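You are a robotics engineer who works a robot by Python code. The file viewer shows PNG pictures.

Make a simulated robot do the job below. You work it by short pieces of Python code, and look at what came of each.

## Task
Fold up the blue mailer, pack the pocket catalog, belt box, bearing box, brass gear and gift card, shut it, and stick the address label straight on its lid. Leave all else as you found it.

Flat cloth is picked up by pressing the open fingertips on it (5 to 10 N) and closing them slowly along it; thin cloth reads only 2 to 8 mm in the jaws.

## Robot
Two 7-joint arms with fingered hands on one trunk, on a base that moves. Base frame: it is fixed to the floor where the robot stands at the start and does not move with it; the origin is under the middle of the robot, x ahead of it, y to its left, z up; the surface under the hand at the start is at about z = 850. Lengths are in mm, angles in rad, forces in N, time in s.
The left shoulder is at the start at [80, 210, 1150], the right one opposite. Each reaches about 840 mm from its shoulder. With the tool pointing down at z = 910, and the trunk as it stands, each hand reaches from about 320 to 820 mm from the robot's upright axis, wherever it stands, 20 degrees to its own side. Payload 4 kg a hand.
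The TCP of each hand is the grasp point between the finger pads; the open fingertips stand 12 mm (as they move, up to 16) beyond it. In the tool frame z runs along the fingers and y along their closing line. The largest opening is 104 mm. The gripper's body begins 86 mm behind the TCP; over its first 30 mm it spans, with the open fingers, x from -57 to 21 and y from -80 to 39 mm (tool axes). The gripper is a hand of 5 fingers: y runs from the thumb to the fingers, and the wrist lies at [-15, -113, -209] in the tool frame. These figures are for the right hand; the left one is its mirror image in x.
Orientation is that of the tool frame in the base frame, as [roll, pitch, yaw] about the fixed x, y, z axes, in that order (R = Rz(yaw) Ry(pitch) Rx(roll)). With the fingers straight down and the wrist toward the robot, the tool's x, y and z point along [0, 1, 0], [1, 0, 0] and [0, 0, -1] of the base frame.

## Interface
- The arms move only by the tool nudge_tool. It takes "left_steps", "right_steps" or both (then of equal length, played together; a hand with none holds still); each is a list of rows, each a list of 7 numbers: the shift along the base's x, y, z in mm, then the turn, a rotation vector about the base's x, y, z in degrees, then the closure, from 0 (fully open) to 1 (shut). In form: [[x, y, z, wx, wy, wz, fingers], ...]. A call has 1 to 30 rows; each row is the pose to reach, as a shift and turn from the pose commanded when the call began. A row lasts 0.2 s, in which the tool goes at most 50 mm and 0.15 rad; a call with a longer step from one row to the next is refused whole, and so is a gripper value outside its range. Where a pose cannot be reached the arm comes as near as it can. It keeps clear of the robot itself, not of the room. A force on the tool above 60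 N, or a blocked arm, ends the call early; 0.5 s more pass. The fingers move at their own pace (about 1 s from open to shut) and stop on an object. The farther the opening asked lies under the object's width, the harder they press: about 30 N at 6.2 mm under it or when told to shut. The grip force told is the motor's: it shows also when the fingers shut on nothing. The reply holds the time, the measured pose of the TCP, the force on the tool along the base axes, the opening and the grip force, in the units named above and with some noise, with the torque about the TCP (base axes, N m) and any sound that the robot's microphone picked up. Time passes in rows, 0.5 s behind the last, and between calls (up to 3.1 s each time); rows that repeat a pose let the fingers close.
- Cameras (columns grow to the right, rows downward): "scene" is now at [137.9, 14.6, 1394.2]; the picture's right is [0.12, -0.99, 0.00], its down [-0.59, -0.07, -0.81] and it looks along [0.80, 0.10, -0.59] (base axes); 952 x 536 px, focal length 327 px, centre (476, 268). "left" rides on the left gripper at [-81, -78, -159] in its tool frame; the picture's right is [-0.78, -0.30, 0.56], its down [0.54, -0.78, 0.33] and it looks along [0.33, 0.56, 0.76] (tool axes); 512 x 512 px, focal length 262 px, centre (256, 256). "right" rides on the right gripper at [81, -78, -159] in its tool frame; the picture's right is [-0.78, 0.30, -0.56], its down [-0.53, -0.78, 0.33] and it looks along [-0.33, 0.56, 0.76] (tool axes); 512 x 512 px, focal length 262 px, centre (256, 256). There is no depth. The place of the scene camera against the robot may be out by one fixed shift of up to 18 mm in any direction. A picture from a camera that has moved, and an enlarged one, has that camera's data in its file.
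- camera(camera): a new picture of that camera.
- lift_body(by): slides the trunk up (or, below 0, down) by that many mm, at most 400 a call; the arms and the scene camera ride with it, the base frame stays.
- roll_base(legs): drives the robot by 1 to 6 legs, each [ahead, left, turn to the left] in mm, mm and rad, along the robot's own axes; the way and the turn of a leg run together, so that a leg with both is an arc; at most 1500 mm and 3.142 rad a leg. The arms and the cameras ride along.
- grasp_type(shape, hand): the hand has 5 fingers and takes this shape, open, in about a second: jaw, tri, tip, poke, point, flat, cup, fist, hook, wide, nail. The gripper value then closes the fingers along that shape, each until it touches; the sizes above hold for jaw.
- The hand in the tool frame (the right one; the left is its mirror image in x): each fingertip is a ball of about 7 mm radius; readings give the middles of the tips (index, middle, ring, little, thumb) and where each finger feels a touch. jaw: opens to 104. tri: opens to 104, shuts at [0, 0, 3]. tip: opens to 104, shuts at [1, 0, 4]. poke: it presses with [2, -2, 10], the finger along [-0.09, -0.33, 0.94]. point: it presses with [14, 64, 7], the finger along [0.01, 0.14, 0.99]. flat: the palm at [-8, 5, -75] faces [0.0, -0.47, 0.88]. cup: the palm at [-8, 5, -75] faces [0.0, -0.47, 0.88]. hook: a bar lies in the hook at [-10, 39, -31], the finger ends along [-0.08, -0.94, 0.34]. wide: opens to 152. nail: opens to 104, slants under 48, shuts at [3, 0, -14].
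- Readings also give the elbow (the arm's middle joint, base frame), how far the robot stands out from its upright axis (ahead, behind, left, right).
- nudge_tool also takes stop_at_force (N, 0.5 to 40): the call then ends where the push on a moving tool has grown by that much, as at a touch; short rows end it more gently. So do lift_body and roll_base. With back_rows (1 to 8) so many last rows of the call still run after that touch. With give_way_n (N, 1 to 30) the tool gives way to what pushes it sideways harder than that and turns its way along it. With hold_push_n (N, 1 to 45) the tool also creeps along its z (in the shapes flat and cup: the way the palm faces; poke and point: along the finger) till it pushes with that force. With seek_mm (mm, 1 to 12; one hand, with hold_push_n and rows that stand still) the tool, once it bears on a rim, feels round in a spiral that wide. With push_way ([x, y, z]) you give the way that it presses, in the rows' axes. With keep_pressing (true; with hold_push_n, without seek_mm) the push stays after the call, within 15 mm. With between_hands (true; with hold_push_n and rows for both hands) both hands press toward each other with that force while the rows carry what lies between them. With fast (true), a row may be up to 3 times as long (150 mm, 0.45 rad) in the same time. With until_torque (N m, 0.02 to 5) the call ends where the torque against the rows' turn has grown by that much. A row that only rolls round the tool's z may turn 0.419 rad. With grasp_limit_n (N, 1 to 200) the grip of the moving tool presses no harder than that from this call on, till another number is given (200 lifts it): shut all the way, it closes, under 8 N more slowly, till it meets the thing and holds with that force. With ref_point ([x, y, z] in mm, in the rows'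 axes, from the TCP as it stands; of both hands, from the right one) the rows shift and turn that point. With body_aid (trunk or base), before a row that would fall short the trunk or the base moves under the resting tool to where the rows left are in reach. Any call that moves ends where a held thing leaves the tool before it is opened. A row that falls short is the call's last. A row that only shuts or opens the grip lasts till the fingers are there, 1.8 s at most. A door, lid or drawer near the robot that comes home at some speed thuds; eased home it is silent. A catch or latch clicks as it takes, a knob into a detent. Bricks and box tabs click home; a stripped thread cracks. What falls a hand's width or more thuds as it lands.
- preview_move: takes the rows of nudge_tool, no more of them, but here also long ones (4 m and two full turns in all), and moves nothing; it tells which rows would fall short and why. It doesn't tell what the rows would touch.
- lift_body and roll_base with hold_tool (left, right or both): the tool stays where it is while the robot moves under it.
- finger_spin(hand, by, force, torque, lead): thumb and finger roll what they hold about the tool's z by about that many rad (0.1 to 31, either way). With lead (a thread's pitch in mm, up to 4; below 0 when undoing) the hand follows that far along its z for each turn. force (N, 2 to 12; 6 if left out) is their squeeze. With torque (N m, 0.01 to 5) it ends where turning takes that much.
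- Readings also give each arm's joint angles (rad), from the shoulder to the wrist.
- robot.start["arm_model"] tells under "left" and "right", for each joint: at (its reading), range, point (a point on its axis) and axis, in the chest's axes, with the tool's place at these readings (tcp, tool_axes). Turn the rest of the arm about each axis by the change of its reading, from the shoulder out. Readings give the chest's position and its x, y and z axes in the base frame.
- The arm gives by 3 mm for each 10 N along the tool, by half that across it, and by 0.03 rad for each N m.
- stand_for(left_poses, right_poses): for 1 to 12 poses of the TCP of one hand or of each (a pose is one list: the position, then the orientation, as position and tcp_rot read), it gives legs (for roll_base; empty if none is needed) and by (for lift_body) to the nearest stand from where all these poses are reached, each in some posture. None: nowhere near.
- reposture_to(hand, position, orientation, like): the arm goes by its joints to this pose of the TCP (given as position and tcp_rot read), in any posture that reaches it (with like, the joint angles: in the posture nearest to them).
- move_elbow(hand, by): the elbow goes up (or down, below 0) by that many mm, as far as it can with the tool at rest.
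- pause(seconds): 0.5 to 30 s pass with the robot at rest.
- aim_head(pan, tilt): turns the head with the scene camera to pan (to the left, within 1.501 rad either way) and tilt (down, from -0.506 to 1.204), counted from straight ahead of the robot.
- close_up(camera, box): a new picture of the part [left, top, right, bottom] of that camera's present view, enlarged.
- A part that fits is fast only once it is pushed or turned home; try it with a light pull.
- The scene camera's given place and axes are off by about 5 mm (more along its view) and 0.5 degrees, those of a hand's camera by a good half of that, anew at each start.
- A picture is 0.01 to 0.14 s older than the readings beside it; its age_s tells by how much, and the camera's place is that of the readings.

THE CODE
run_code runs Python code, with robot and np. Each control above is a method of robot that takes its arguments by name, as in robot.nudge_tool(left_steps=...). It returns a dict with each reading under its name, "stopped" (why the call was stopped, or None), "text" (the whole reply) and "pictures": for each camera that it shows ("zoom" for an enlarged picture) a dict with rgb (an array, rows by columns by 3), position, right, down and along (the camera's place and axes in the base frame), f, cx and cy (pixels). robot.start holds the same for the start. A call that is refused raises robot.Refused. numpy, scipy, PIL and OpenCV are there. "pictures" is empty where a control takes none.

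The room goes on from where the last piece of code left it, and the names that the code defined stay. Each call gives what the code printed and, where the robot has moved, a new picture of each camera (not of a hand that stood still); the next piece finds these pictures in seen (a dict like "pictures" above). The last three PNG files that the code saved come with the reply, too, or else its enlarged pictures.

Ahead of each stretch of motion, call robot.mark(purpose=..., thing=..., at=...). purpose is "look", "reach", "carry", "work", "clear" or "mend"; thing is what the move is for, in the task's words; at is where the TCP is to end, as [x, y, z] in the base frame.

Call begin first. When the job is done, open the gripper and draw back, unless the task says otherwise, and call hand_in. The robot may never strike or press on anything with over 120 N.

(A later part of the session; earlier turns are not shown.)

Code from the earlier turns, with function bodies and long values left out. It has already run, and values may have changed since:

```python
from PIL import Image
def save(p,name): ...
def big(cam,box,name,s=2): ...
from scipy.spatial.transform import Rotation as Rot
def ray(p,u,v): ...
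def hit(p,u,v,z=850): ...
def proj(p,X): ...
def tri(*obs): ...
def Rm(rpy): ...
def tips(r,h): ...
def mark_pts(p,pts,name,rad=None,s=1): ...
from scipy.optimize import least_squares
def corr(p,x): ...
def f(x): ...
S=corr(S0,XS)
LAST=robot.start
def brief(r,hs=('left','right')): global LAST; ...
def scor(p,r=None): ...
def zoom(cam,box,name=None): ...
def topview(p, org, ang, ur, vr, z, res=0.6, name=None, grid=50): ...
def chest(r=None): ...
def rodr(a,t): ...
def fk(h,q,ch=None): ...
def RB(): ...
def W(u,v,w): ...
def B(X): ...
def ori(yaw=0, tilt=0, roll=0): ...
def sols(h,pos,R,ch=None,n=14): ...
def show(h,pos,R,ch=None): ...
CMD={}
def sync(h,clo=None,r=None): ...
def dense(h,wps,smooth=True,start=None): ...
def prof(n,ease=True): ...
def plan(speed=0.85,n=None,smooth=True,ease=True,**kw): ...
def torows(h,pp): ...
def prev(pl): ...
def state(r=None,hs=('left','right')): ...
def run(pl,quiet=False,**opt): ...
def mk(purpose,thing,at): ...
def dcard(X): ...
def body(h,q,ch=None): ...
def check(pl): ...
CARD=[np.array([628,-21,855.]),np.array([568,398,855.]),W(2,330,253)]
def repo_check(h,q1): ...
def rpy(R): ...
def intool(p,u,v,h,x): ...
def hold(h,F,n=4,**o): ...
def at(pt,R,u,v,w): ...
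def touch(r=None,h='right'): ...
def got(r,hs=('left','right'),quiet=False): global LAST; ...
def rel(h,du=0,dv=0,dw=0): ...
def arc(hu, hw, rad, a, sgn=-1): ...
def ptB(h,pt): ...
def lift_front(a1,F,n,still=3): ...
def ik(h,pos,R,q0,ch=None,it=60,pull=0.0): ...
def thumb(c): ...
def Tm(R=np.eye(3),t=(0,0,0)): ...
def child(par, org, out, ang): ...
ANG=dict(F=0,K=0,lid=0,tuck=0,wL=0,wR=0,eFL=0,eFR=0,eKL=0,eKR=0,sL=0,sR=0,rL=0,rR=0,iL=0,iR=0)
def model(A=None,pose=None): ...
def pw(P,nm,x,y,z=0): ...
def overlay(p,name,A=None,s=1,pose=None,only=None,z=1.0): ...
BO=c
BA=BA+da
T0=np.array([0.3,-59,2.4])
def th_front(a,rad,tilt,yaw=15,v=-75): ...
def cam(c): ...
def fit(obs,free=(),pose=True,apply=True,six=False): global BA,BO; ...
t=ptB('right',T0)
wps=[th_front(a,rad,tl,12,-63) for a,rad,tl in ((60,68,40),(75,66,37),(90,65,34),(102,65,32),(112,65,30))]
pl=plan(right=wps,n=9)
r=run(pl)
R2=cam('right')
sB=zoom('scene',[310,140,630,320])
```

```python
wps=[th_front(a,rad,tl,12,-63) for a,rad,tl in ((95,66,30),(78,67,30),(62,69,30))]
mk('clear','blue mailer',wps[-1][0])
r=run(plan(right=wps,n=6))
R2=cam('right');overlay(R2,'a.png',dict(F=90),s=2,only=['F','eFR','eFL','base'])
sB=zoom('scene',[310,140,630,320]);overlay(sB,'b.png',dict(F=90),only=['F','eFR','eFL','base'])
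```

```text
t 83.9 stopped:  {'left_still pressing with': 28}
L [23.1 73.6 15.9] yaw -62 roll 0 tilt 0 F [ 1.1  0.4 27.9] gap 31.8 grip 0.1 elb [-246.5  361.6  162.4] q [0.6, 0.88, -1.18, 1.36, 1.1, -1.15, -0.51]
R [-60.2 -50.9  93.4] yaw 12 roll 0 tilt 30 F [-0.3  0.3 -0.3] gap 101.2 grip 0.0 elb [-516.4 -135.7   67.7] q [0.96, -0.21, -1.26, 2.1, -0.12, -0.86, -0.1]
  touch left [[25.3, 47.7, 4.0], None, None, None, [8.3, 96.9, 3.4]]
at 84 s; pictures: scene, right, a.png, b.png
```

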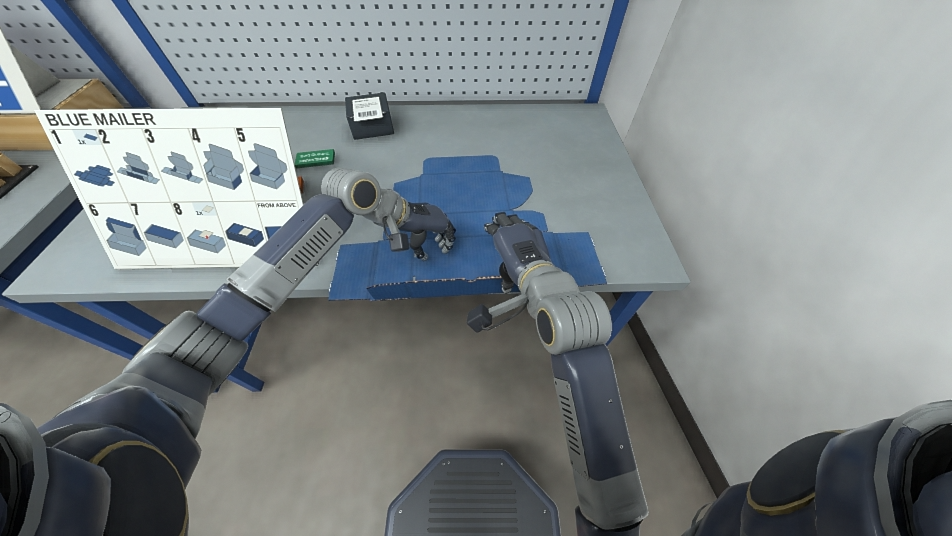

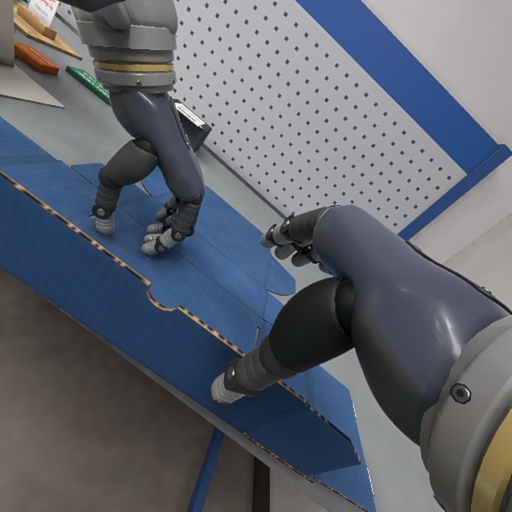

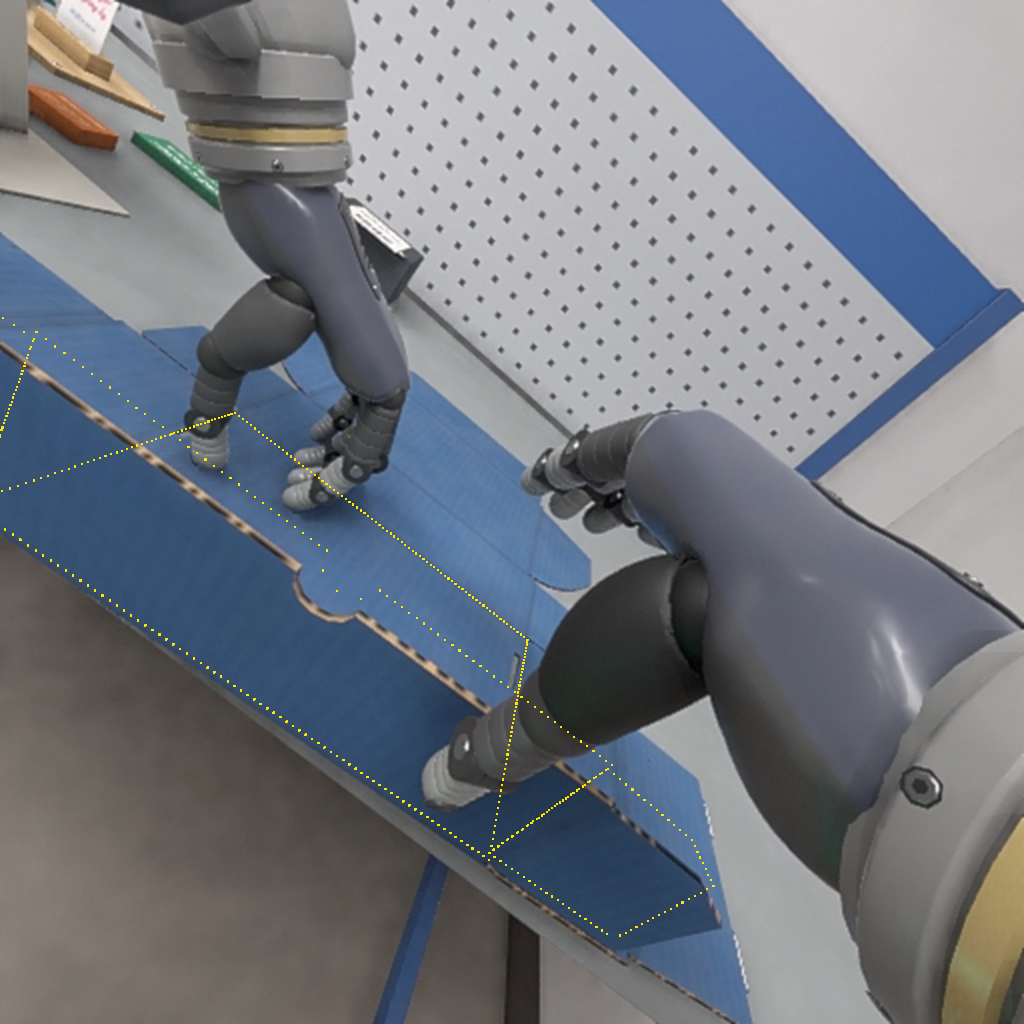

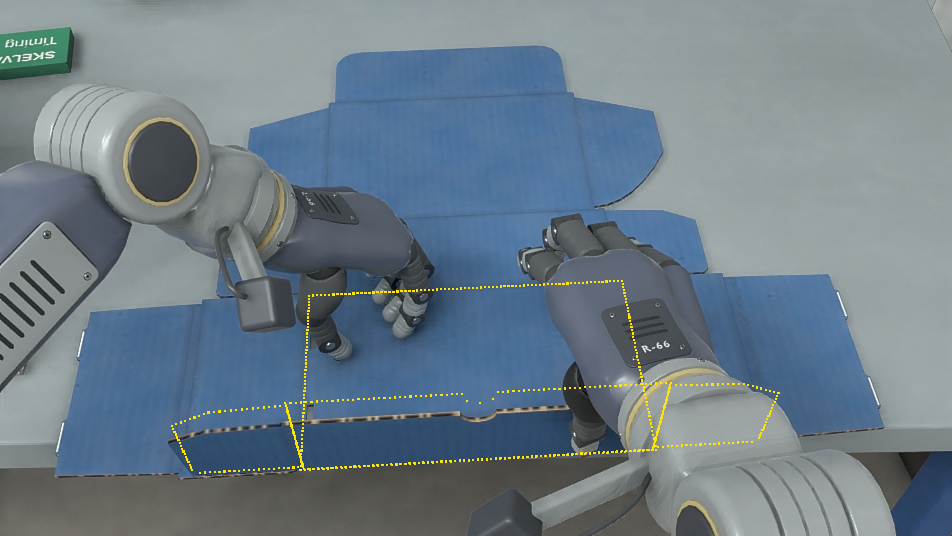

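```python
fit([(R2,'F',77.5,-11,149,284),(R2,'F',77.5,11,179,307),(R2,'eFR',72,-60,360,461),(sB,'F',77.5,-11,461,412),(sB,'F',77.5,11,496,410)],free=('F',),pose=False)
print(B(tips(LAST,'right'))[4])
```

```text
pose [-0.  0. -0.  0.  0. -0.] {'F': 79.7} res [2.5 1.3 2.3 1.9 2.6]
[-109.2  -61.    62.1]
at 84 s; pictures: none, as the robot has not moved
```

```python
wps=[th_front(a,rad,tl,12,-63) for a,rad,tl in ((78,66,30),(95,64,30),(110,63,28),(122.5,63,26))]
back=[th_front(a,rad,tl,12,-63) for a,rad,tl in ((105,64,28),(85,67,28),(68,72,28))]
pl=plan(right=wps,n=7);pl['right']+=[pl['right'][-1]]*1
mk('work','blue mailer',wps[-1][0])
r=run(pl)
R3=cam('right');overlay(R3,'b.png',dict(F=130),s=2,only=['F','eFR','eFL','base'])
mk('clear','blue mailer',back[-1][0])
r=run(plan(right=back,n=6))
R2=cam('right');overlay(R2,'a.png',dict(F=88),s=2,only=['F','eFR','eFL','base'])
```

```text
t 86.0 stopped:  {'left_still pressing with': 28}
L [23.3 73.8 15.7] yaw -63 roll 0 tilt -0 F [ 2.   1.6 27.2] gap 31.0 grip 0.0 elb [-244.1  364.   163.1] q [0.6, 0.89, -1.18, 1.36, 1.1, -1.16, -0.51]
R [  6.2 -51.5  83.3] yaw 12 roll 0 tilt 26 F [-5.  -0.9  0.1] gap 101.3 grip 0.0 elb [-381.7 -279.4   86. ] q [0.63, 0.45, -1.22, 1.86, -0.04, -1.0, 0.52]
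  touch left [[25.4, 47.7, 3.7], None, None, None, [8.2, 95.4, 3.9]]
  touch right [None, None, None, None, [-43.3, -62.9, 52.5]]
t 87.7 stopped:  {'left_still pressing with': 28}
L [24.4 70.5 13.8] yaw -62 roll 0 tilt 1 F [ 2.3 -2.6 29.7] gap 29.4 grip 0.1 elb [-249.1  362.3  161.5] q [0.6, 0.87, -1.18, 1.36, 1.1, -1.14, -0.52]
R [-53.8 -50.   98.5] yaw 12 roll -0 tilt 28 F [ 0.3 -0.6  0.2] gap 101.3 grip 0.1 elb [-467.  -220.4   62.3] q [1.0, 0.1, -1.48, 2.09, -0.16, -0.98, 0.26]
  touch left [[26.9, 48.0, 2.9], [39.5, 56.5, 3.2], None, None, [12.9, 83.5, 2.3]]
at 88 s; pictures: scene, right, b.png, a.png
```

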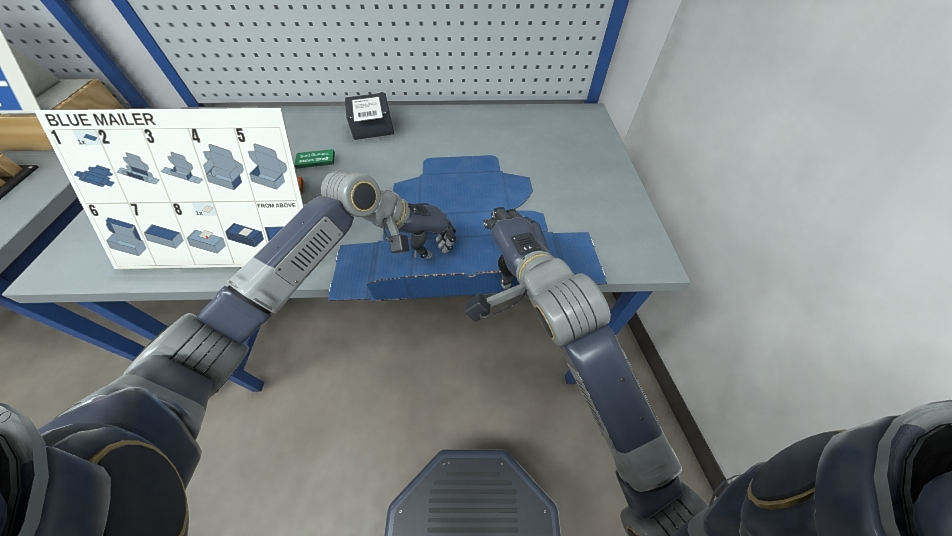

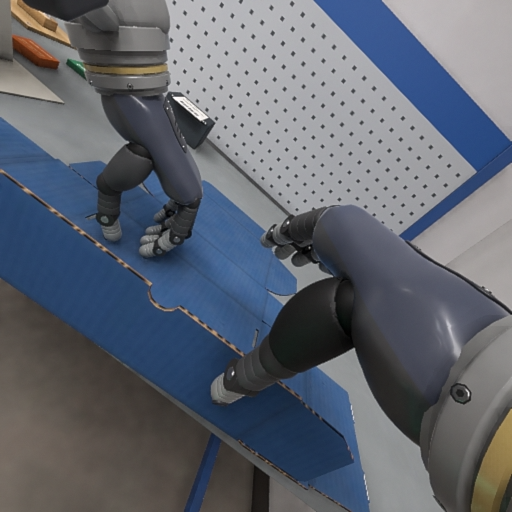

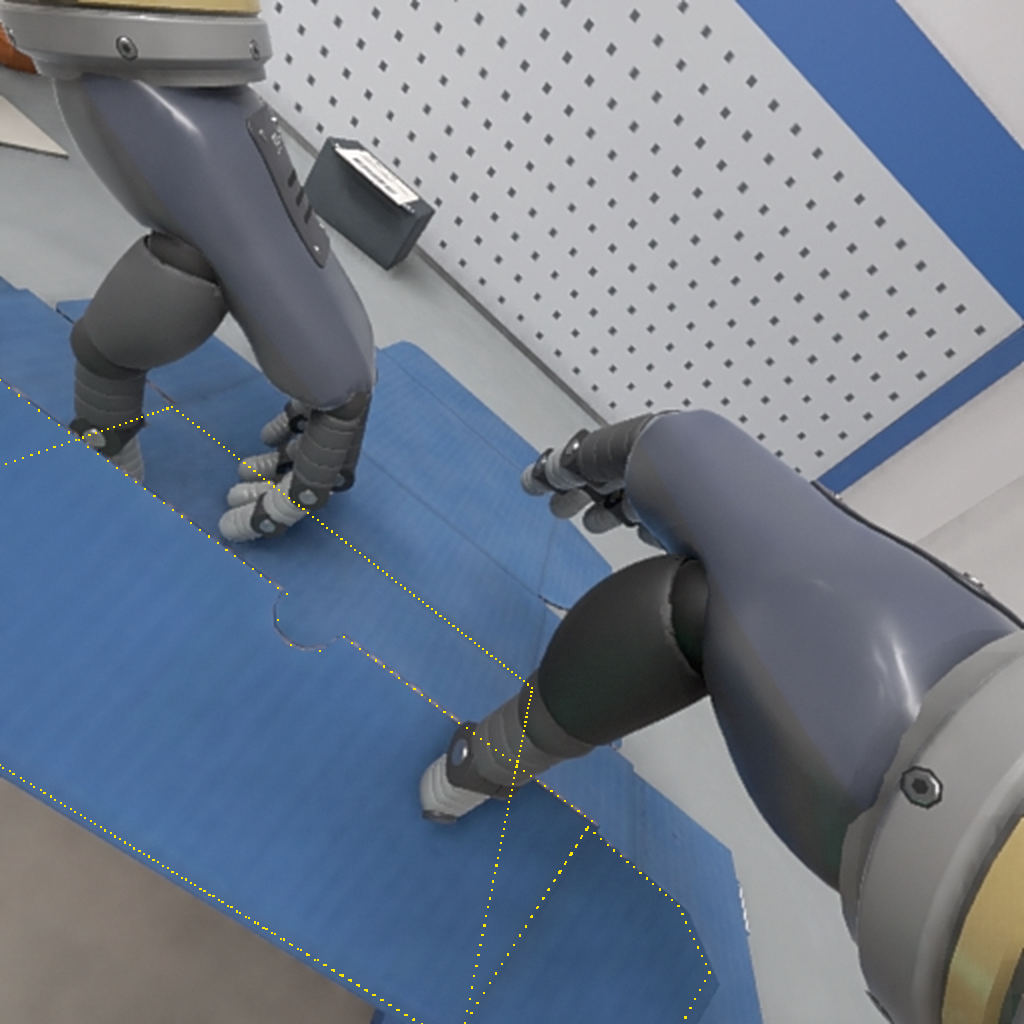

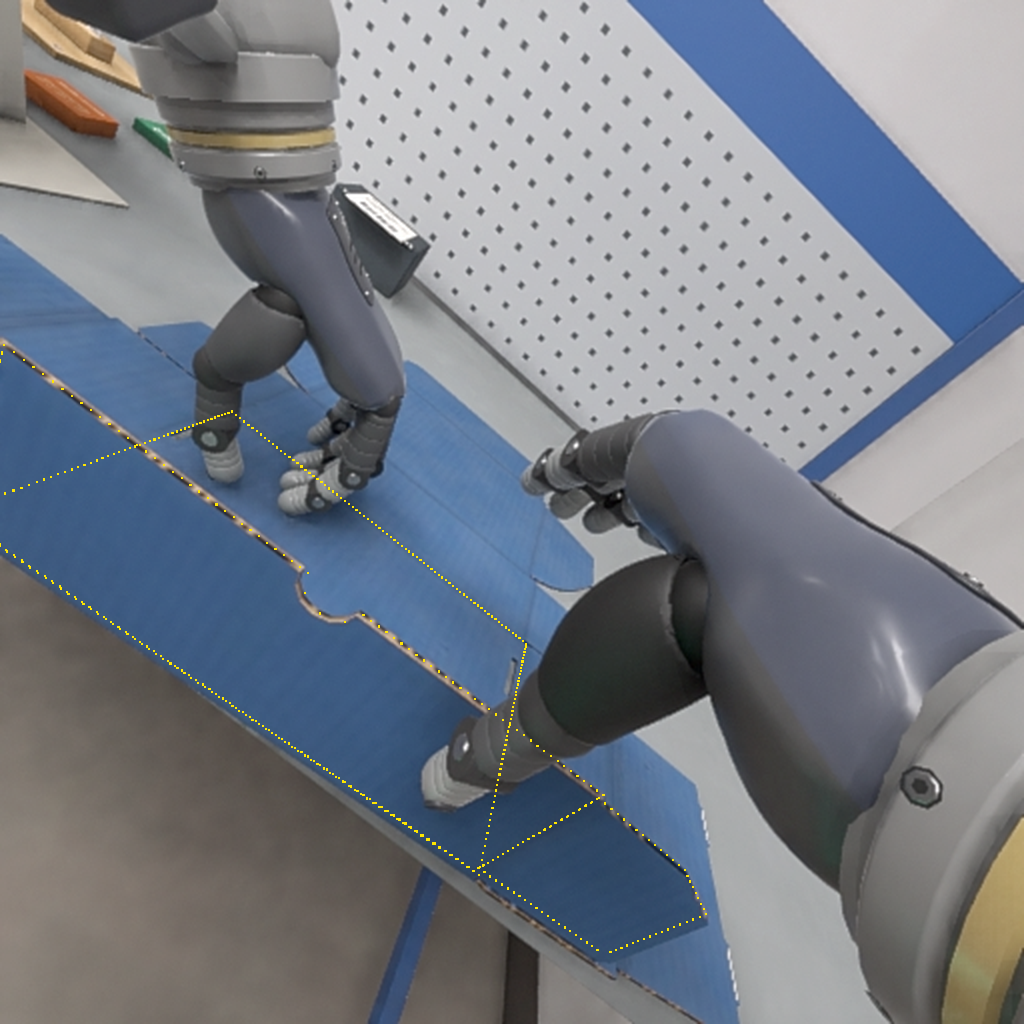

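```python
ANG['F']=88
Sn=cam('scene')
print('wall foot',[B(hit(S,u,v,0)) for u,v in ((692,372),(760,440),(835,505))],[B(hit(Sn,u,v,0)) for u,v in ((632,360),(690,460))])
print('table',[B(hit(Sn,u,v,850)) for u,v in ((689,282),(604,103),(3,296))])
TBO=np.array([673.,-372,850]);TBA=0.154
CUR=(BO.copy(),BA)
def oriZ(z,yh):
    z=np.array(z,float);z/=np.linalg.norm(z);y=np.array(yh,float);y=y-z*(y@z);y/=np.linalg.norm(y)
    return RB()@np.array([np.cross(y,z),y,z]).T
def panel_pose(th,s,v,off,sig,p,rho=0,pt=(-11,59,4)):
    t=np.radians(th);es=np.array([np.cos(t),0,np.sin(t)]);en=np.array([np.sin(t),0,-np.cos(t)]);ev=np.array([0,1.,0])
    sg,pp=np.radians([sig,p]); z=np.cos(sg)*np.cos(pp)*ev+np.sin(sg)*np.cos(pp)*es+np.sin(pp)*en
    R=oriZ(z,en)@Rot.from_euler('z',rho,degrees=True).as_matrix()
    X=np.array([77,v,1.5])+s*es+off*en
    return at(pt,R,*X),R
BO,BA=TBO.copy(),TBA
print('card',B(CARD[0]),B(CARD[2]),'chest',B(LAST['chest position']))
def stand(u,v,w,yaw=0): return (W(u,v,w),RB()@Rot.from_euler('z',yaw,degrees=True).as_matrix())
for su in (-470,-420,-380):
  for sw in (358,):
    ch=stand(su,0,sw);print('stand',su,sw)
    ss=sols('right',*panel_pose(5,125,-143,8,30,20),ch,n=20)
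    for q,mg,P in ss[:3]:
        print(' start',np.round(q,2).tolist(),'%.2f'%mg,B(P[3]),B(P[5]))
    for nm,pos,R in (('pinch',W(-77,0,55),ori(0,0)),('tip',W(-95,0,48),ori(0,0)),('lift',W(-77,0,160),ori(0,0))):
        q,e,mg,P=ik('left',pos,R,LAST['left_joint angles'],ch,it=90,pull=0.15);print(' ',nm,np.round(q,2).tolist(),'e %.1f mg %.2f'%(e,mg),B(P[3]))
BO,BA=CUR[0].copy(),CUR[1]
```

```text
wall foot [array([ 480.1, -739. , -850. ]), array([ 131.8, -816.1, -850. ]), array([-110.7, -906. , -850. ])] [array([  54.4, -728. , -850. ]), array([-339.5, -810. , -850. ])]
table [array([ -75. , -455.6,    0. ]), array([ 653.8, -499.9,    0. ]), array([-17.8, 919.1,   0. ])]
card [  9.4 353.7   5. ] [181.1 361.6 253. ] chest [-519.8   38.7  359.8]
stand -470 358
 start [0.58, 1.22, -1.42, 0.92, -1.54, 0.98, -0.87] 0.89 [-168.3 -380.5  251.9] [ 107.8 -263.4  232. ]
 start [-0.36, 1.43, 1.84, 0.92, 2.17, 1.3, -1.84] 0.69 [-120.5  -89.7  321.9] [ 107.9 -263.3  232.1]
 start [0.27, 0.88, -0.37, 0.92, 0.78, -1.38, 2.1] 0.63 [-182.1 -276.7  154.1] [ 107.9 -263.5  232. ]
  pinch [-0.23, 0.3, -0.61, 1.98, -0.31, -1.78, 0.73] e 0.0 mg 0.23 [-317.9  203.2   67.5]
  tip [-0.28, 0.23, -0.59, 2.02, -0.36, -1.77, 0.74] e 0.0 mg 0.24 [-337.6  204.7   63.1]
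  lift [0.26, 1.56, -1.52, 2.04, 0.95, -1.73, 1.71] e 0.0 mg 0.27 [-107.9  303.8  355.9]
stand -420 358
 start [0.74, 1.18, -1.5, 1.21, -1.62, 0.96, -0.72] 0.98 [-152.2 -413.7  244. ] [ 107.8 -263.4  232. ]
 start [-0.49, 1.44, 1.86, 1.21, 2.22, 1.38, -1.98] 0.63 [-88.1 -55.3 325.2] [ 107.9 -263.3  232.1]
 start [-0.51, 1.14, 1.43, 1.21, -0.5, -1.58, 1.39] 0.43 [-115.2  -62.   230.9] [ 107.9 -263.5  232. ]
  pinch [-0.39, 0.18, -0.56, 2.1, -0.43, -1.83, 0.76] e 0.0 mg 0.18 [-303.8  204.8   60.5]
  tip [-0.38, 0.12, -0.62, 2.13, -0.48, -1.82, 0.79] e 0.0 mg 0.18 [-318.9  212.1   58.9]
  lift [0.18, 1.64, -1.56, 2.16, 1.04, -1.79, 1.92] e 0.0 mg 0.22 [-52.3 281.8 380.1]
stand -380 358
 start [0.87, 1.17, -1.56, 1.4, -1.69, 0.95, -0.62] 1.00 [-139.2 -434.4  240.7] [ 107.8 -263.4  232. ]
 start [0.37, 0.6, -0.37, 1.4, 0.7, -1.55, 2.19] 0.46 [-162.  -273.9  100.1] [ 108.  -263.5  232. ]
 start [-0.61, 1.18, 1.58, 1.4, -0.58, -1.61, 1.26] 0.39 [-87.  -35.  245.7] [ 107.9 -263.5  232. ]
  pinch [-0.45, 0.1, -0.62, 2.18, -0.53, -1.88, 0.82] e 0.0 mg 0.13 [-284.3  213.1   58.5]
  tip [-0.39, 0.05, -0.75, 2.19, -0.57, -1.87, 0.86] e 0.0 mg 0.13 [-297.9  221.8   58.2]
  lift [0.41, 0.72, -1.41, 2.33, 0.21, -1.93, 1.21] e 106.3 mg 0.07 [-130.2  304.4  131.9]
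at 88 s; pictures: none, as the robot has not moved
```

```python
BO,BA=TBO.copy(),TBA
q=np.array([0.27,0.88,-0.37,0.92,0.78,-1.38,2.1])
for th,sig,p,rho in ((5,30,20,0),(20,30,18,0),(40,25,15,0),(60,15,12,0),(80,0,10,0),(95,-15,10,0),(110,-25,10,0),(125,-35,10,0),(140,-40,10,0)):
    pos,R=panel_pose(th,125,-143,8,sig,p,rho)
    q,e,mg,P=ik('right',pos,R,q,it=60,pull=0.1)
    T=lambda *x:B(pos+R@np.array(x))
    print(th,np.round(q,2).tolist(),'e %.1f mg %.2f'%(e,mg),'elb',B(P[3]),'wr',B(P[5]),'cam',T(81,-78,-159),'thumb',T(0,-60,2),T(0,-50,-65),'knuck',T(-20,35,-70))
BO,BA=CUR[0].copy(),CUR[1]
```

```text
5 [0.19, 1.14, -0.26, 0.43, 0.8, -1.26, 1.87] e 0.0 mg 0.39 elb [-191.1 -235.9  217.4] wr [ 107.9 -263.5  232. ] cam [ 212.6 -281.1  190.5] thumb [ 221.2 -114.9  119. ] [ 187.  -172.4  129.6] knuck [ 159.7 -191.6   48.8]
20 [0.25, 0.86, -0.19, 0.92, 0.78, -1.22, 1.81] e 0.0 mg 0.79 elb [-243.4 -236.3  149. ] wr [  45.1 -270.5  226. ] cam [ 157.3 -286.6  214.5] thumb [ 183.6 -118.3  152.9] [ 148.4 -176.2  152. ] knuck [ 144.7 -193.    66.2]
40 [0.32, 0.62, -0.15, 1.2, 0.97, -1.1, 1.46] e 0.0 mg 0.90 elb [-299.5 -231.5  105.1] wr [ -19.6 -287.5  199.4] cam [  90.1 -292.4  229.9] thumb [ 120.7 -121.5  178.4] [  93.9 -182.5  166. ] knuck [ 123.3 -198.3   85.2]
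60 [0.41, 0.48, -0.15, 1.31, 1.24, -1.09, 0.92] e 0.0 mg 0.92 elb [-339.  -228.1   85. ] wr [ -62.3 -308.8  170.2] cam [  28.5 -293.3  237.3] thumb [  53.5 -123.8  178.5] [  41.2 -189.1  165.4] knuck [  99.7 -205.8  102.5]
80 [0.48, 0.38, -0.15, 1.4, 1.39, -1.16, 0.41] e 0.0 mg 0.85 elb [-368.9 -221.9   73.8] wr [ -97.8 -323.   155.1] cam [ -38.2 -279.7  242.2] thumb [  -7.3 -124.3  154.5] [  -9.  -192.   154.8] knuck [  69.1 -211.7  120.7]
95 [0.52, 0.25, -0.15, 1.54, 1.38, -1.17, 0.04] e 0.0 mg 0.84 elb [-401.1 -206.4   64.7] wr [-135.7 -317.9  151.2] cam [ -99.4 -251.3  236.3] thumb [ -43.5 -122.1  122.2] [ -46.8 -187.5  139.5] knuck [  36.9 -211.7  132.6]
110 [0.5, 0.09, -0.08, 1.61, 1.49, -1.13, -0.39] e 0.0 mg 0.88 elb [-442.4 -179.1   59.3] wr [-177.3 -307.9  119. ] cam [-159.9 -228.   198.5] thumb [ -69.4 -121.4   83.4] [ -80.9 -182.8  109.7] knuck [   0.3 -209.1  128.8]
125 [0.47, -0.06, -0.03, 1.6, 1.7, -1.08, -0.92] e 0.0 mg 0.93 elb [-482.3 -155.9   61.7] wr [-214.9 -292.8   71.7] cam [-210.1 -202.2  140.8] thumb [ -83.4 -121.4   39.7] [-107.2 -176.8   70.5] knuck [ -36.4 -204.4  113.8]
140 [0.54, -0.11, -0.08, 1.41, 2.0, -1.18, -1.47] e 0.0 mg 0.83 elb [-493.5 -147.1   63.8] wr [-232.8 -283.4    1.9] cam [-239.8 -188.6   64.7] thumb [ -86.4 -121.6   -4.4] [-120.9 -173.5   22.2] knuck [ -65.6 -201.4   84. ]
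at 88 s; pictures: none, as the robot has not moved
```

```python
sync('left')
FP=(-11,59,4)
def pR(th,sig,p): return panel_pose(th,125,-143,8,sig,p)[1]
Ra,Rb,Rc=pR(85,15,25),pR(45,28,22),pR(3,30,22)
right=[(rel('right',-5,-15,40),),(W(-10,-200,165),Ra),(at(FP,Rb,110,-255,120),Rb),(at(FP,Rc,165,-265,65),Rc)]
left=[(rel('left',0,0,30),None,0.65),(W(5,60,100),ori(-50,0),0.6),(W(-50,25,125),ori(-20,0),0.55),(W(-79.5,0,118),ori(0,0),0.55)]
pl=plan(left=left,right=right,speed=0.85);check(pl);prev(pl)
for (a,Ra_,_),(b,Rb_,_) in list(zip(pl['left'],pl['right']))[::2]: print(B(a),B(a+Ra_@[-81,-78,-159]),'|',B(b),B(b+Rb_@[0,-60,2]),B(b+Rb_@[81,-78,-159]))
```

```text
left 27 rows; card 140 table 73 margin 0.29 err 0.0 q [0.27, 1.29, -1.49, 1.85, 0.67, -1.72, 1.52] elb [-158.4  309.5  277.6]
right 27 rows; card 415 table 68 margin 0.27 err 0.0 q [0.32, 1.32, -0.36, 0.31, 0.89, -1.44, 1.77] elb [-206.1 -300.8  268.6]
every row is in reach
left fingertips at the last pose, as now bent (base frame): [[618.0, -353.0, 948.0], [615.0, -336.0, 948.0], [613.0, -320.0, 951.0], [613.0, -304.0, 962.0], [581.0, -354.0, 951.0]]
right fingertips at the last pose, as now bent (base frame): [[908.0, -572.0, 916.0], [892.0, -565.0, 915.0], [876.0, -564.0, 915.0], [855.0, -574.0, 924.0], [911.0, -529.0, 1026.0]]
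[24.4 70.5 20.4] [-85.  103.8 178. ] | [-56.5 -59.4 118.7] [-107.4  -70.2   88.8] [-213.7  -10.   222.5]
[24.3 70.5 47.5] [-85.5 102.3 205.2] | [-61.3 -82.6 143.8] [-113.1  -87.7  113.9] [-214.9  -48.8  258.5]
[17.7 67.  76.5] [-93.8  87.9 234.8] | [ -61.4 -105.2  150.6] [-114.5 -101.2  122.8] [-209.4  -99.6  277. ]
[ 7.  61.1 97.8] [-105.2   71.1  256.7] | [ -57.7 -126.2  155.1] [-111.6 -114.   131.7] [-200.5 -151.   285.1]
[ -2.3  55.8 106.2] [-114.8   55.2  265.2] | [ -50.6 -145.8  157.9] [-104.9 -126.7  141.1] [-189.  -200.9  283.4]
[-12.2  49.9 112.9] [-124.1   38.9  271.9] | [ -40.5 -163.9  160. ] [ -94.9 -140.   151.2] [-175.7 -247.3  272.7]
[-22.4  43.6 118.2] [-132.8   22.3  277.2] | [ -28.  -180.8  161.9] [ -81.9 -154.3  162.1] [-161.3 -288.1  254.9]
[-32.6  37.1 122.1] [-140.5    5.6  281.1] | [ -13.5 -196.6  164.3] [ -66.5 -170.   173.9] [-146.5 -321.8  232. ]
[-42.4  30.5 124.4] [-146.9  -10.9  283.4] | [   9.4 -213.7  167.9] [ -39.4 -187.8  191.3] [-111.9 -344.7  245.5]
[-51.3  24.  125. ] [-151.6  -26.9  284. ] | [  48.1 -232.7  171.4] [   7.5 -208.6  208.5] [ -53.8 -369.   266. ]
[-59.7  17.4 124.5] [-154.8  -42.5  283.5] | [  87.5 -244.8  172.6] [  58.4 -223.3  220.4] [   8.8 -387.1  279.7]
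[-67.6  10.8 123. ] [-156.8  -57.7  282. ] | [ 123.4 -251.4  162. ] [ 108.3 -229.9  216. ] [  74.2 -393.6  285.7]
[-75.2   4.1 120.3] [-157.6  -72.4  279.3] | [ 159.1 -254.9  139.2] [ 159.2 -233.6  195.3] [ 142.9 -397.4  270.9]
[-79.5  -0.  118. ] [-157.5  -81.   277. ] | [ 180.8 -254.6  122.1] [ 190.  -233.5  177.5] [ 184.9 -397.4  254.4]
at 88 s; pictures: scene
```

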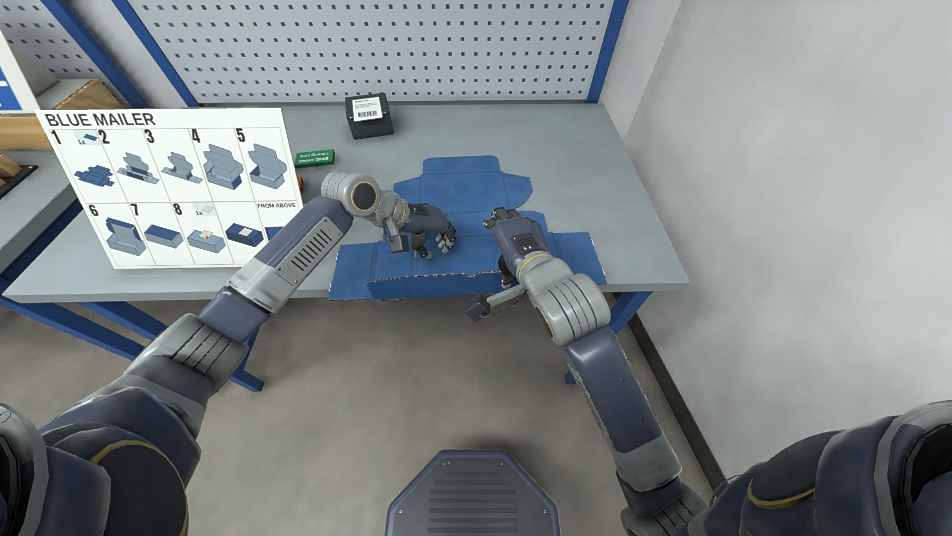

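```python
left=[(rel('left',0,0,30),None,0.65),(W(5,60,98),ori(-50,0),0.6),(W(-50,25,115),ori(-20,0),0.55),(W(-79.5,0,108),ori(0,0),0.55),(W(-79.5,0,54),ori(0,0),0.65)]
pl=plan(left=left,right=right,speed=0.9)
mk('reach','blue mailer',W(-79.5,0,54))
r=run(pl)
def grip(h,c,F=None,n=1,**o):
    p,R,c0=CMD[h]
    if F: o['grasp_limit_n']=F
    return run({h:[(p,R,c)]*n},**o)
r=grip('left',1.0,20); print(r['left_fingertips'])
```

```text
t 94.2 stopped:  {}
L [-82.2   5.1  38. ] yaw -0 roll -0 tilt -2 F [0.6 1.  0.3] gap 36.2 grip 0.1 elb [-234.7  297.1  140.7] q [0.29, 0.76, -1.33, 1.81, 0.19, -1.72, 1.2]
R [ 180.8 -254.4  119.6] yaw -120 roll 3 tilt -69 F [-0.2  0.  -0.1] gap 101.3 grip 0.0 elb [-215.5 -339.1  279.5] q [0.43, 1.34, -0.92, 0.42, 1.4, -1.38, 1.86]
  !! left off by [ -2.7   5.1 -16. ]
t 96.4 stopped:  {'left_mean force': [0.04, -0.03, 0.11], 'right_mean force': [0.21, 0.0, -0.02]}
L [-82.1   5.4  38.3] yaw -0 roll -0 tilt -2 F [-0.5 -0.5 -0.5] gap 0.2 grip 19.9 elb [-238.   296.7  137.8] q [0.29, 0.76, -1.33, 1.82, 0.19, -1.72, 1.19]
R [ 181.  -254.5  119.6] yaw -120 roll 3 tilt -69 F [-0.8 -0.4 -0.1] gap 101.3 grip 0.0 elb [-215.5 -339.1  279.5] q [0.43, 1.34, -0.92, 0.42, 1.4, -1.38, 1.86]
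  touch left [[-81.2, -1.9, 34.1], [-82.5, 16.0, 33.8], [-82.3, 32.4, 37.4], [-83.9, 48.4, 49.4], [-84.2, 5.4, 36.4]]
  !! left off by [ -2.6   5.4 -15.7]
[[-7.1, 5.1, 4.3], [11.2, 5.4, 4.5], [28.1, 4.5, 0.6], [43.0, 2.4, -12.1], [-1.5, -7.0, 2.1]]
at 96 s; pictures: scene, right, left
```

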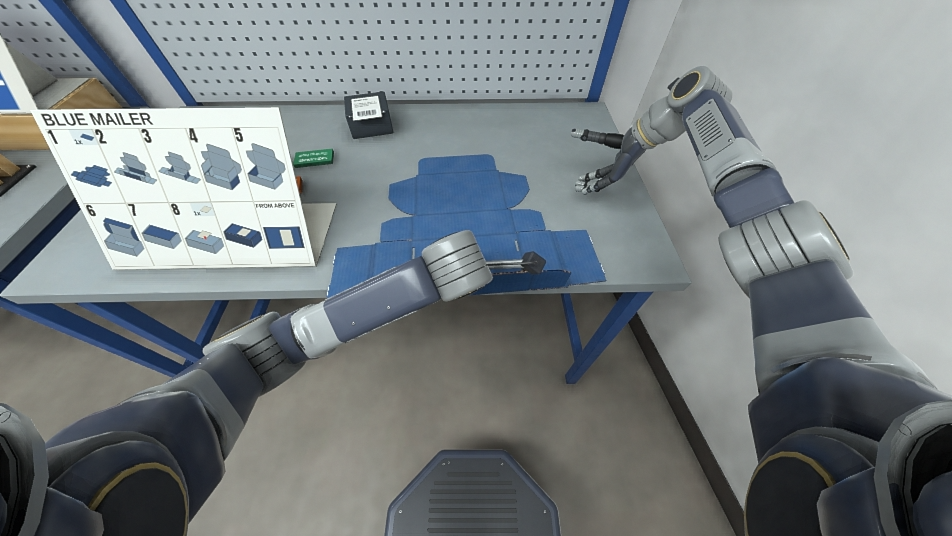

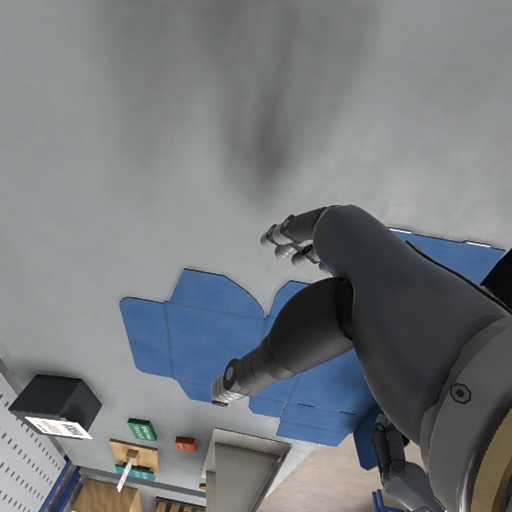

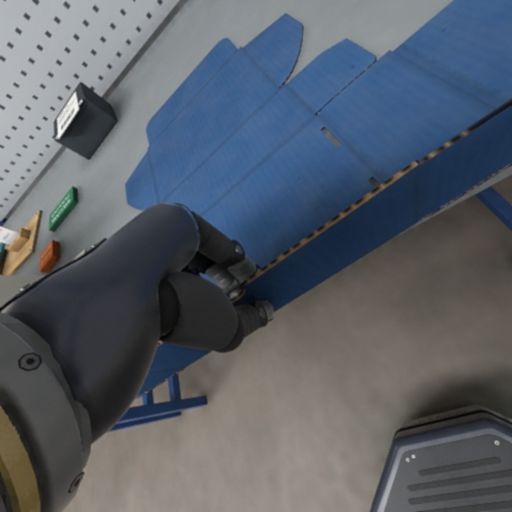

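```python
sync('left');sync('right')
sB=zoom('scene',[310,140,630,320],'a.png')
L2=cam('left');overlay(L2,'b.png',s=2)
```

```text
at 96 s; pictures: a.png, b.png
```

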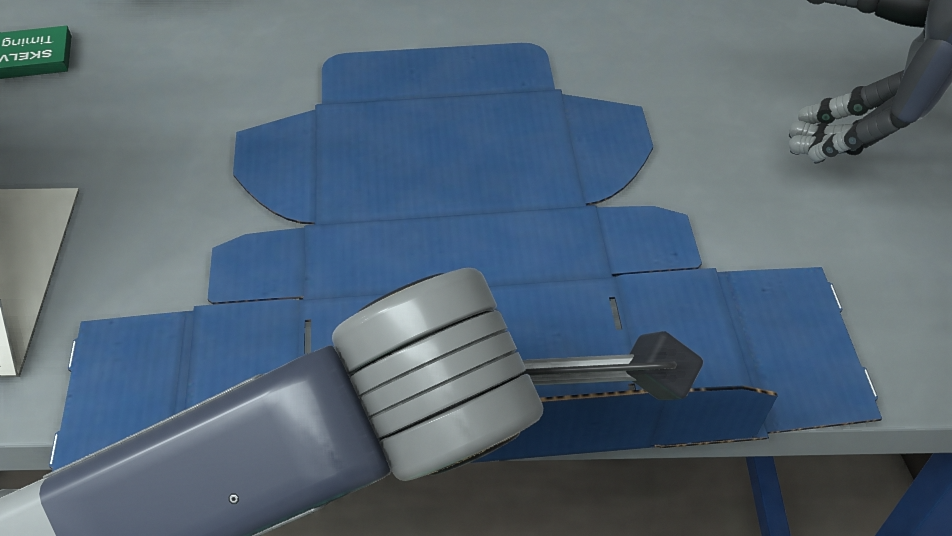

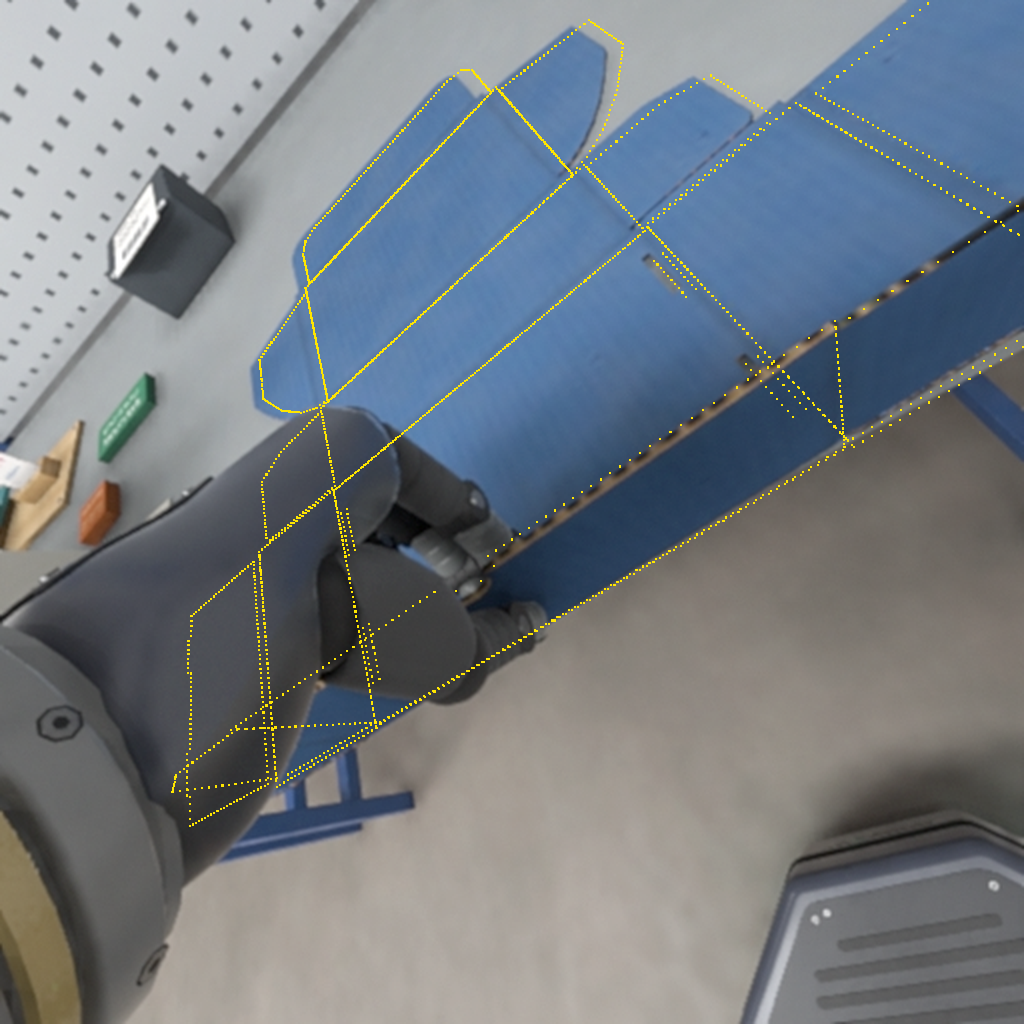

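```python
fit([(sB,'iL',76,-71.5,81,322),(sB,'iR',76,-71.5,880,420),(sB,'iR',76,71.5,823,267),(sB,'lid',150,110,316,105),(sB,'lid',150,-110,561,90),(sB,'wR',69,119,642,106),(sB,'wL',69,-119,236,131),
 (L2,'wR',69,119,286,14),(L2,'eKR',72,60,347,38.5),(L2,'base',56,-117,323.5,127),(L2,'sR',79,78,390,50.5)])
print(BO,BA);state()
TBO=np.array([669.,-372,850]);TBA=0.154
def carry(h,O0,A0,O1,A1):
    Rz=Rot.from_euler('z',A1-A0).as_matrix(); return O1+Rz@(CMD[h][0]-O0),Rz@CMD[h][1]
p,R=carry('left',BO,BA,TBO,TBA-0.01)
mk('carry','blue mailer',p)
r=run(plan(left=[(p+[0,0,1],R)],n=7))
BO,BA=TBO.copy(),TBA
sB=zoom('scene',[320,140,640,320]);overlay(sB,'a.png')
L2=cam('left');overlay(L2,'b.png',s=2)
```

```text
pose [ 1.8  1.5  1.8  0.  -0.  -0. ] {} res [1.5 2.6 0.9 1.3 0.6 1.1 0.1 1.5 1.5 2.7 1.6]
[ 680.  -337.6  850. ] 0.23065412002752864
L [-83.8   6.5  38.3] yaw -2 roll -0 tilt -2 F [-0.5 -0.5 -0.5] gap 0.2 grip 19.9 elb [-230.6  302.5  137.8] q [0.29, 0.76, -1.33, 1.82, 0.19, -1.72, 1.19]
R [ 171.2 -261.4  119.6] yaw -122 roll 3 tilt -69 F [-0.8 -0.3 -0.1] gap 101.3 grip 0.0 elb [-227.7 -333.7  279.5] q [0.43, 1.34, -0.92, 0.42, 1.4, -1.38, 1.86]
t 98.3 stopped:  {}
L [-102.4  -17.9   38.2] yaw -7 roll -0 tilt -2 F [1.3 1.2 2.4] gap 0.2 grip 19.6 elb [-226.   289.8  144.2] q [0.22, 0.78, -1.34, 1.82, 0.2, -1.71, 1.2]
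R [ 171.  -261.2  119.7] yaw -122 roll 3 tilt -69 F [0.1 0.1 0.2] gap 101.3 grip 0.1 elb [-227.7 -333.7  279.5] q [0.43, 1.34, -0.92, 0.42, 1.4, -1.38, 1.86]
  touch left [[-100.6, -25.0, 34.5], [-102.7, -7.6, 33.9], [-103.3, 8.0, 38.2], None, [-104.2, -18.8, 36.1]]
at 98 s; pictures: scene, left, a.png, b.png
```

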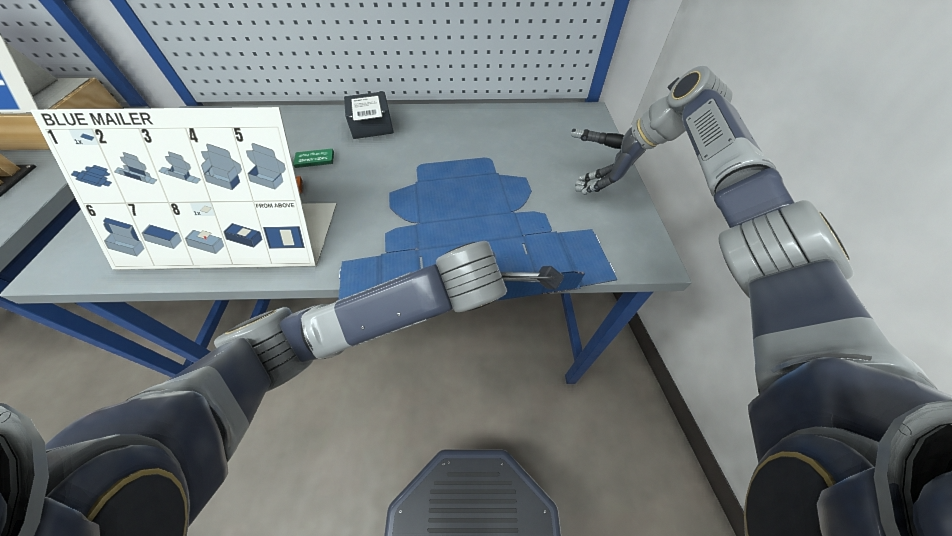

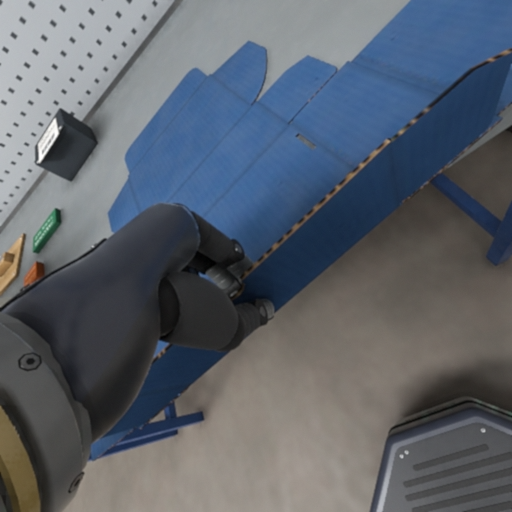

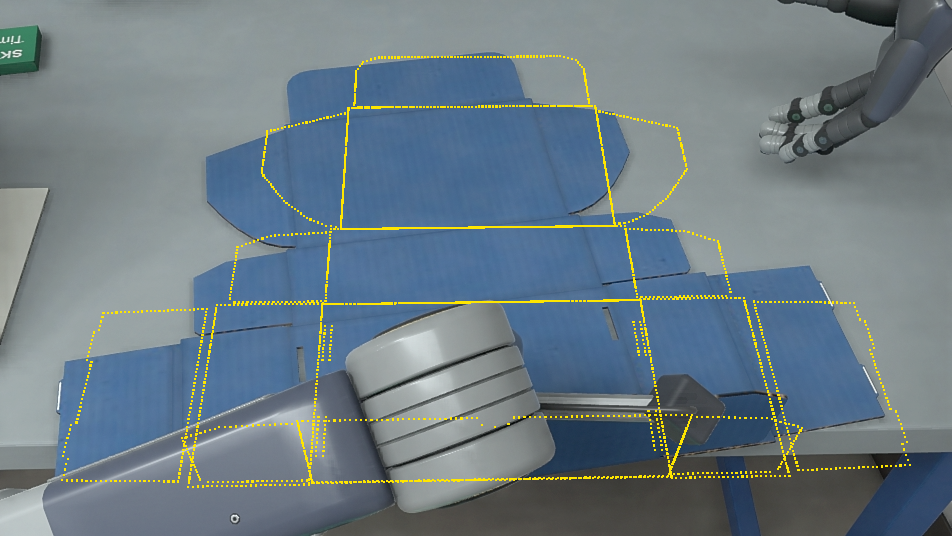

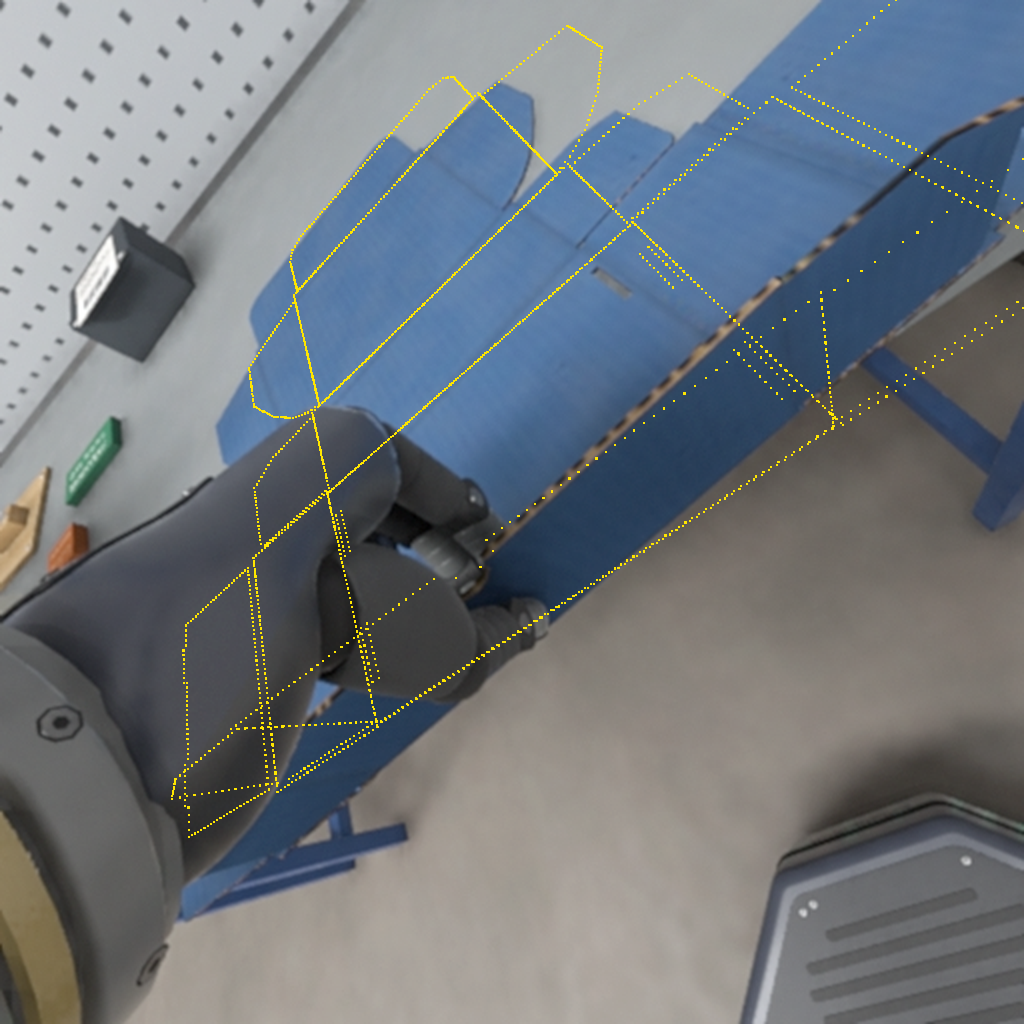

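```python
print(LAST['left_ft_torque'],LAST['left_fingertips'])
p,R=CMD['left'][0]+[0,0,14],Rot.from_euler('z',-5,degrees=True).as_matrix()@CMD['left'][1]
mk('mend','blue mailer',p)
pl=plan(left=[(rel('left',0,0,10),),(p,R)],n=5);pl['left']+=[pl['left'][-1]]*2
r=run(pl);print(r['left_ft_torque'],r['left_fingertips'])
sB=zoom('scene',[320,140,640,320]);overlay(sB,'a.png')
```

```text
[0.0, -0.09, 0.05] [[-6.2, 7.1, 3.4], [10.8, 4.1, 3.2], [26.7, 1.5, -0.4], [43.0, 2.4, -12.1], [-1.5, -7.0, 2.1]]
t 99.7 stopped:  {'left_mean force': [0.11, -0.13, -0.72], 'right_mean force': [0.33, 0.24, -0.15]}
L [-84.2   7.1  53.4] yaw -8 roll -0 tilt -2 F [-0.   0.6  0. ] gap 0.2 grip 19.7 elb [-225.5  310.4  149.8] q [0.25, 0.8, -1.32, 1.85, 0.26, -1.7, 1.11]
R [ 206.8 -215.2  119.6] yaw -117 roll 3 tilt -69 F [-0.6 -0.5 -1. ] gap 101.3 grip 0.0 elb [-185.3 -317.8  279.5] q [0.43, 1.34, -0.92, 0.42, 1.4, -1.38, 1.86]
  touch left [[-82.2, 3.1, 49.4], [-84.4, 17.1, 50.3], None, None, [-85.5, 7.8, 51.0]]
[-0.03, -0.07, 0.04] [[-3.2, 6.9, 3.9], [10.8, 4.1, 3.2], [27.0, 0.9, -1.5], [43.0, 2.4, -12.1], [-0.5, -6.4, 2.0]]
at 100 s; pictures: scene, left, a.png
```

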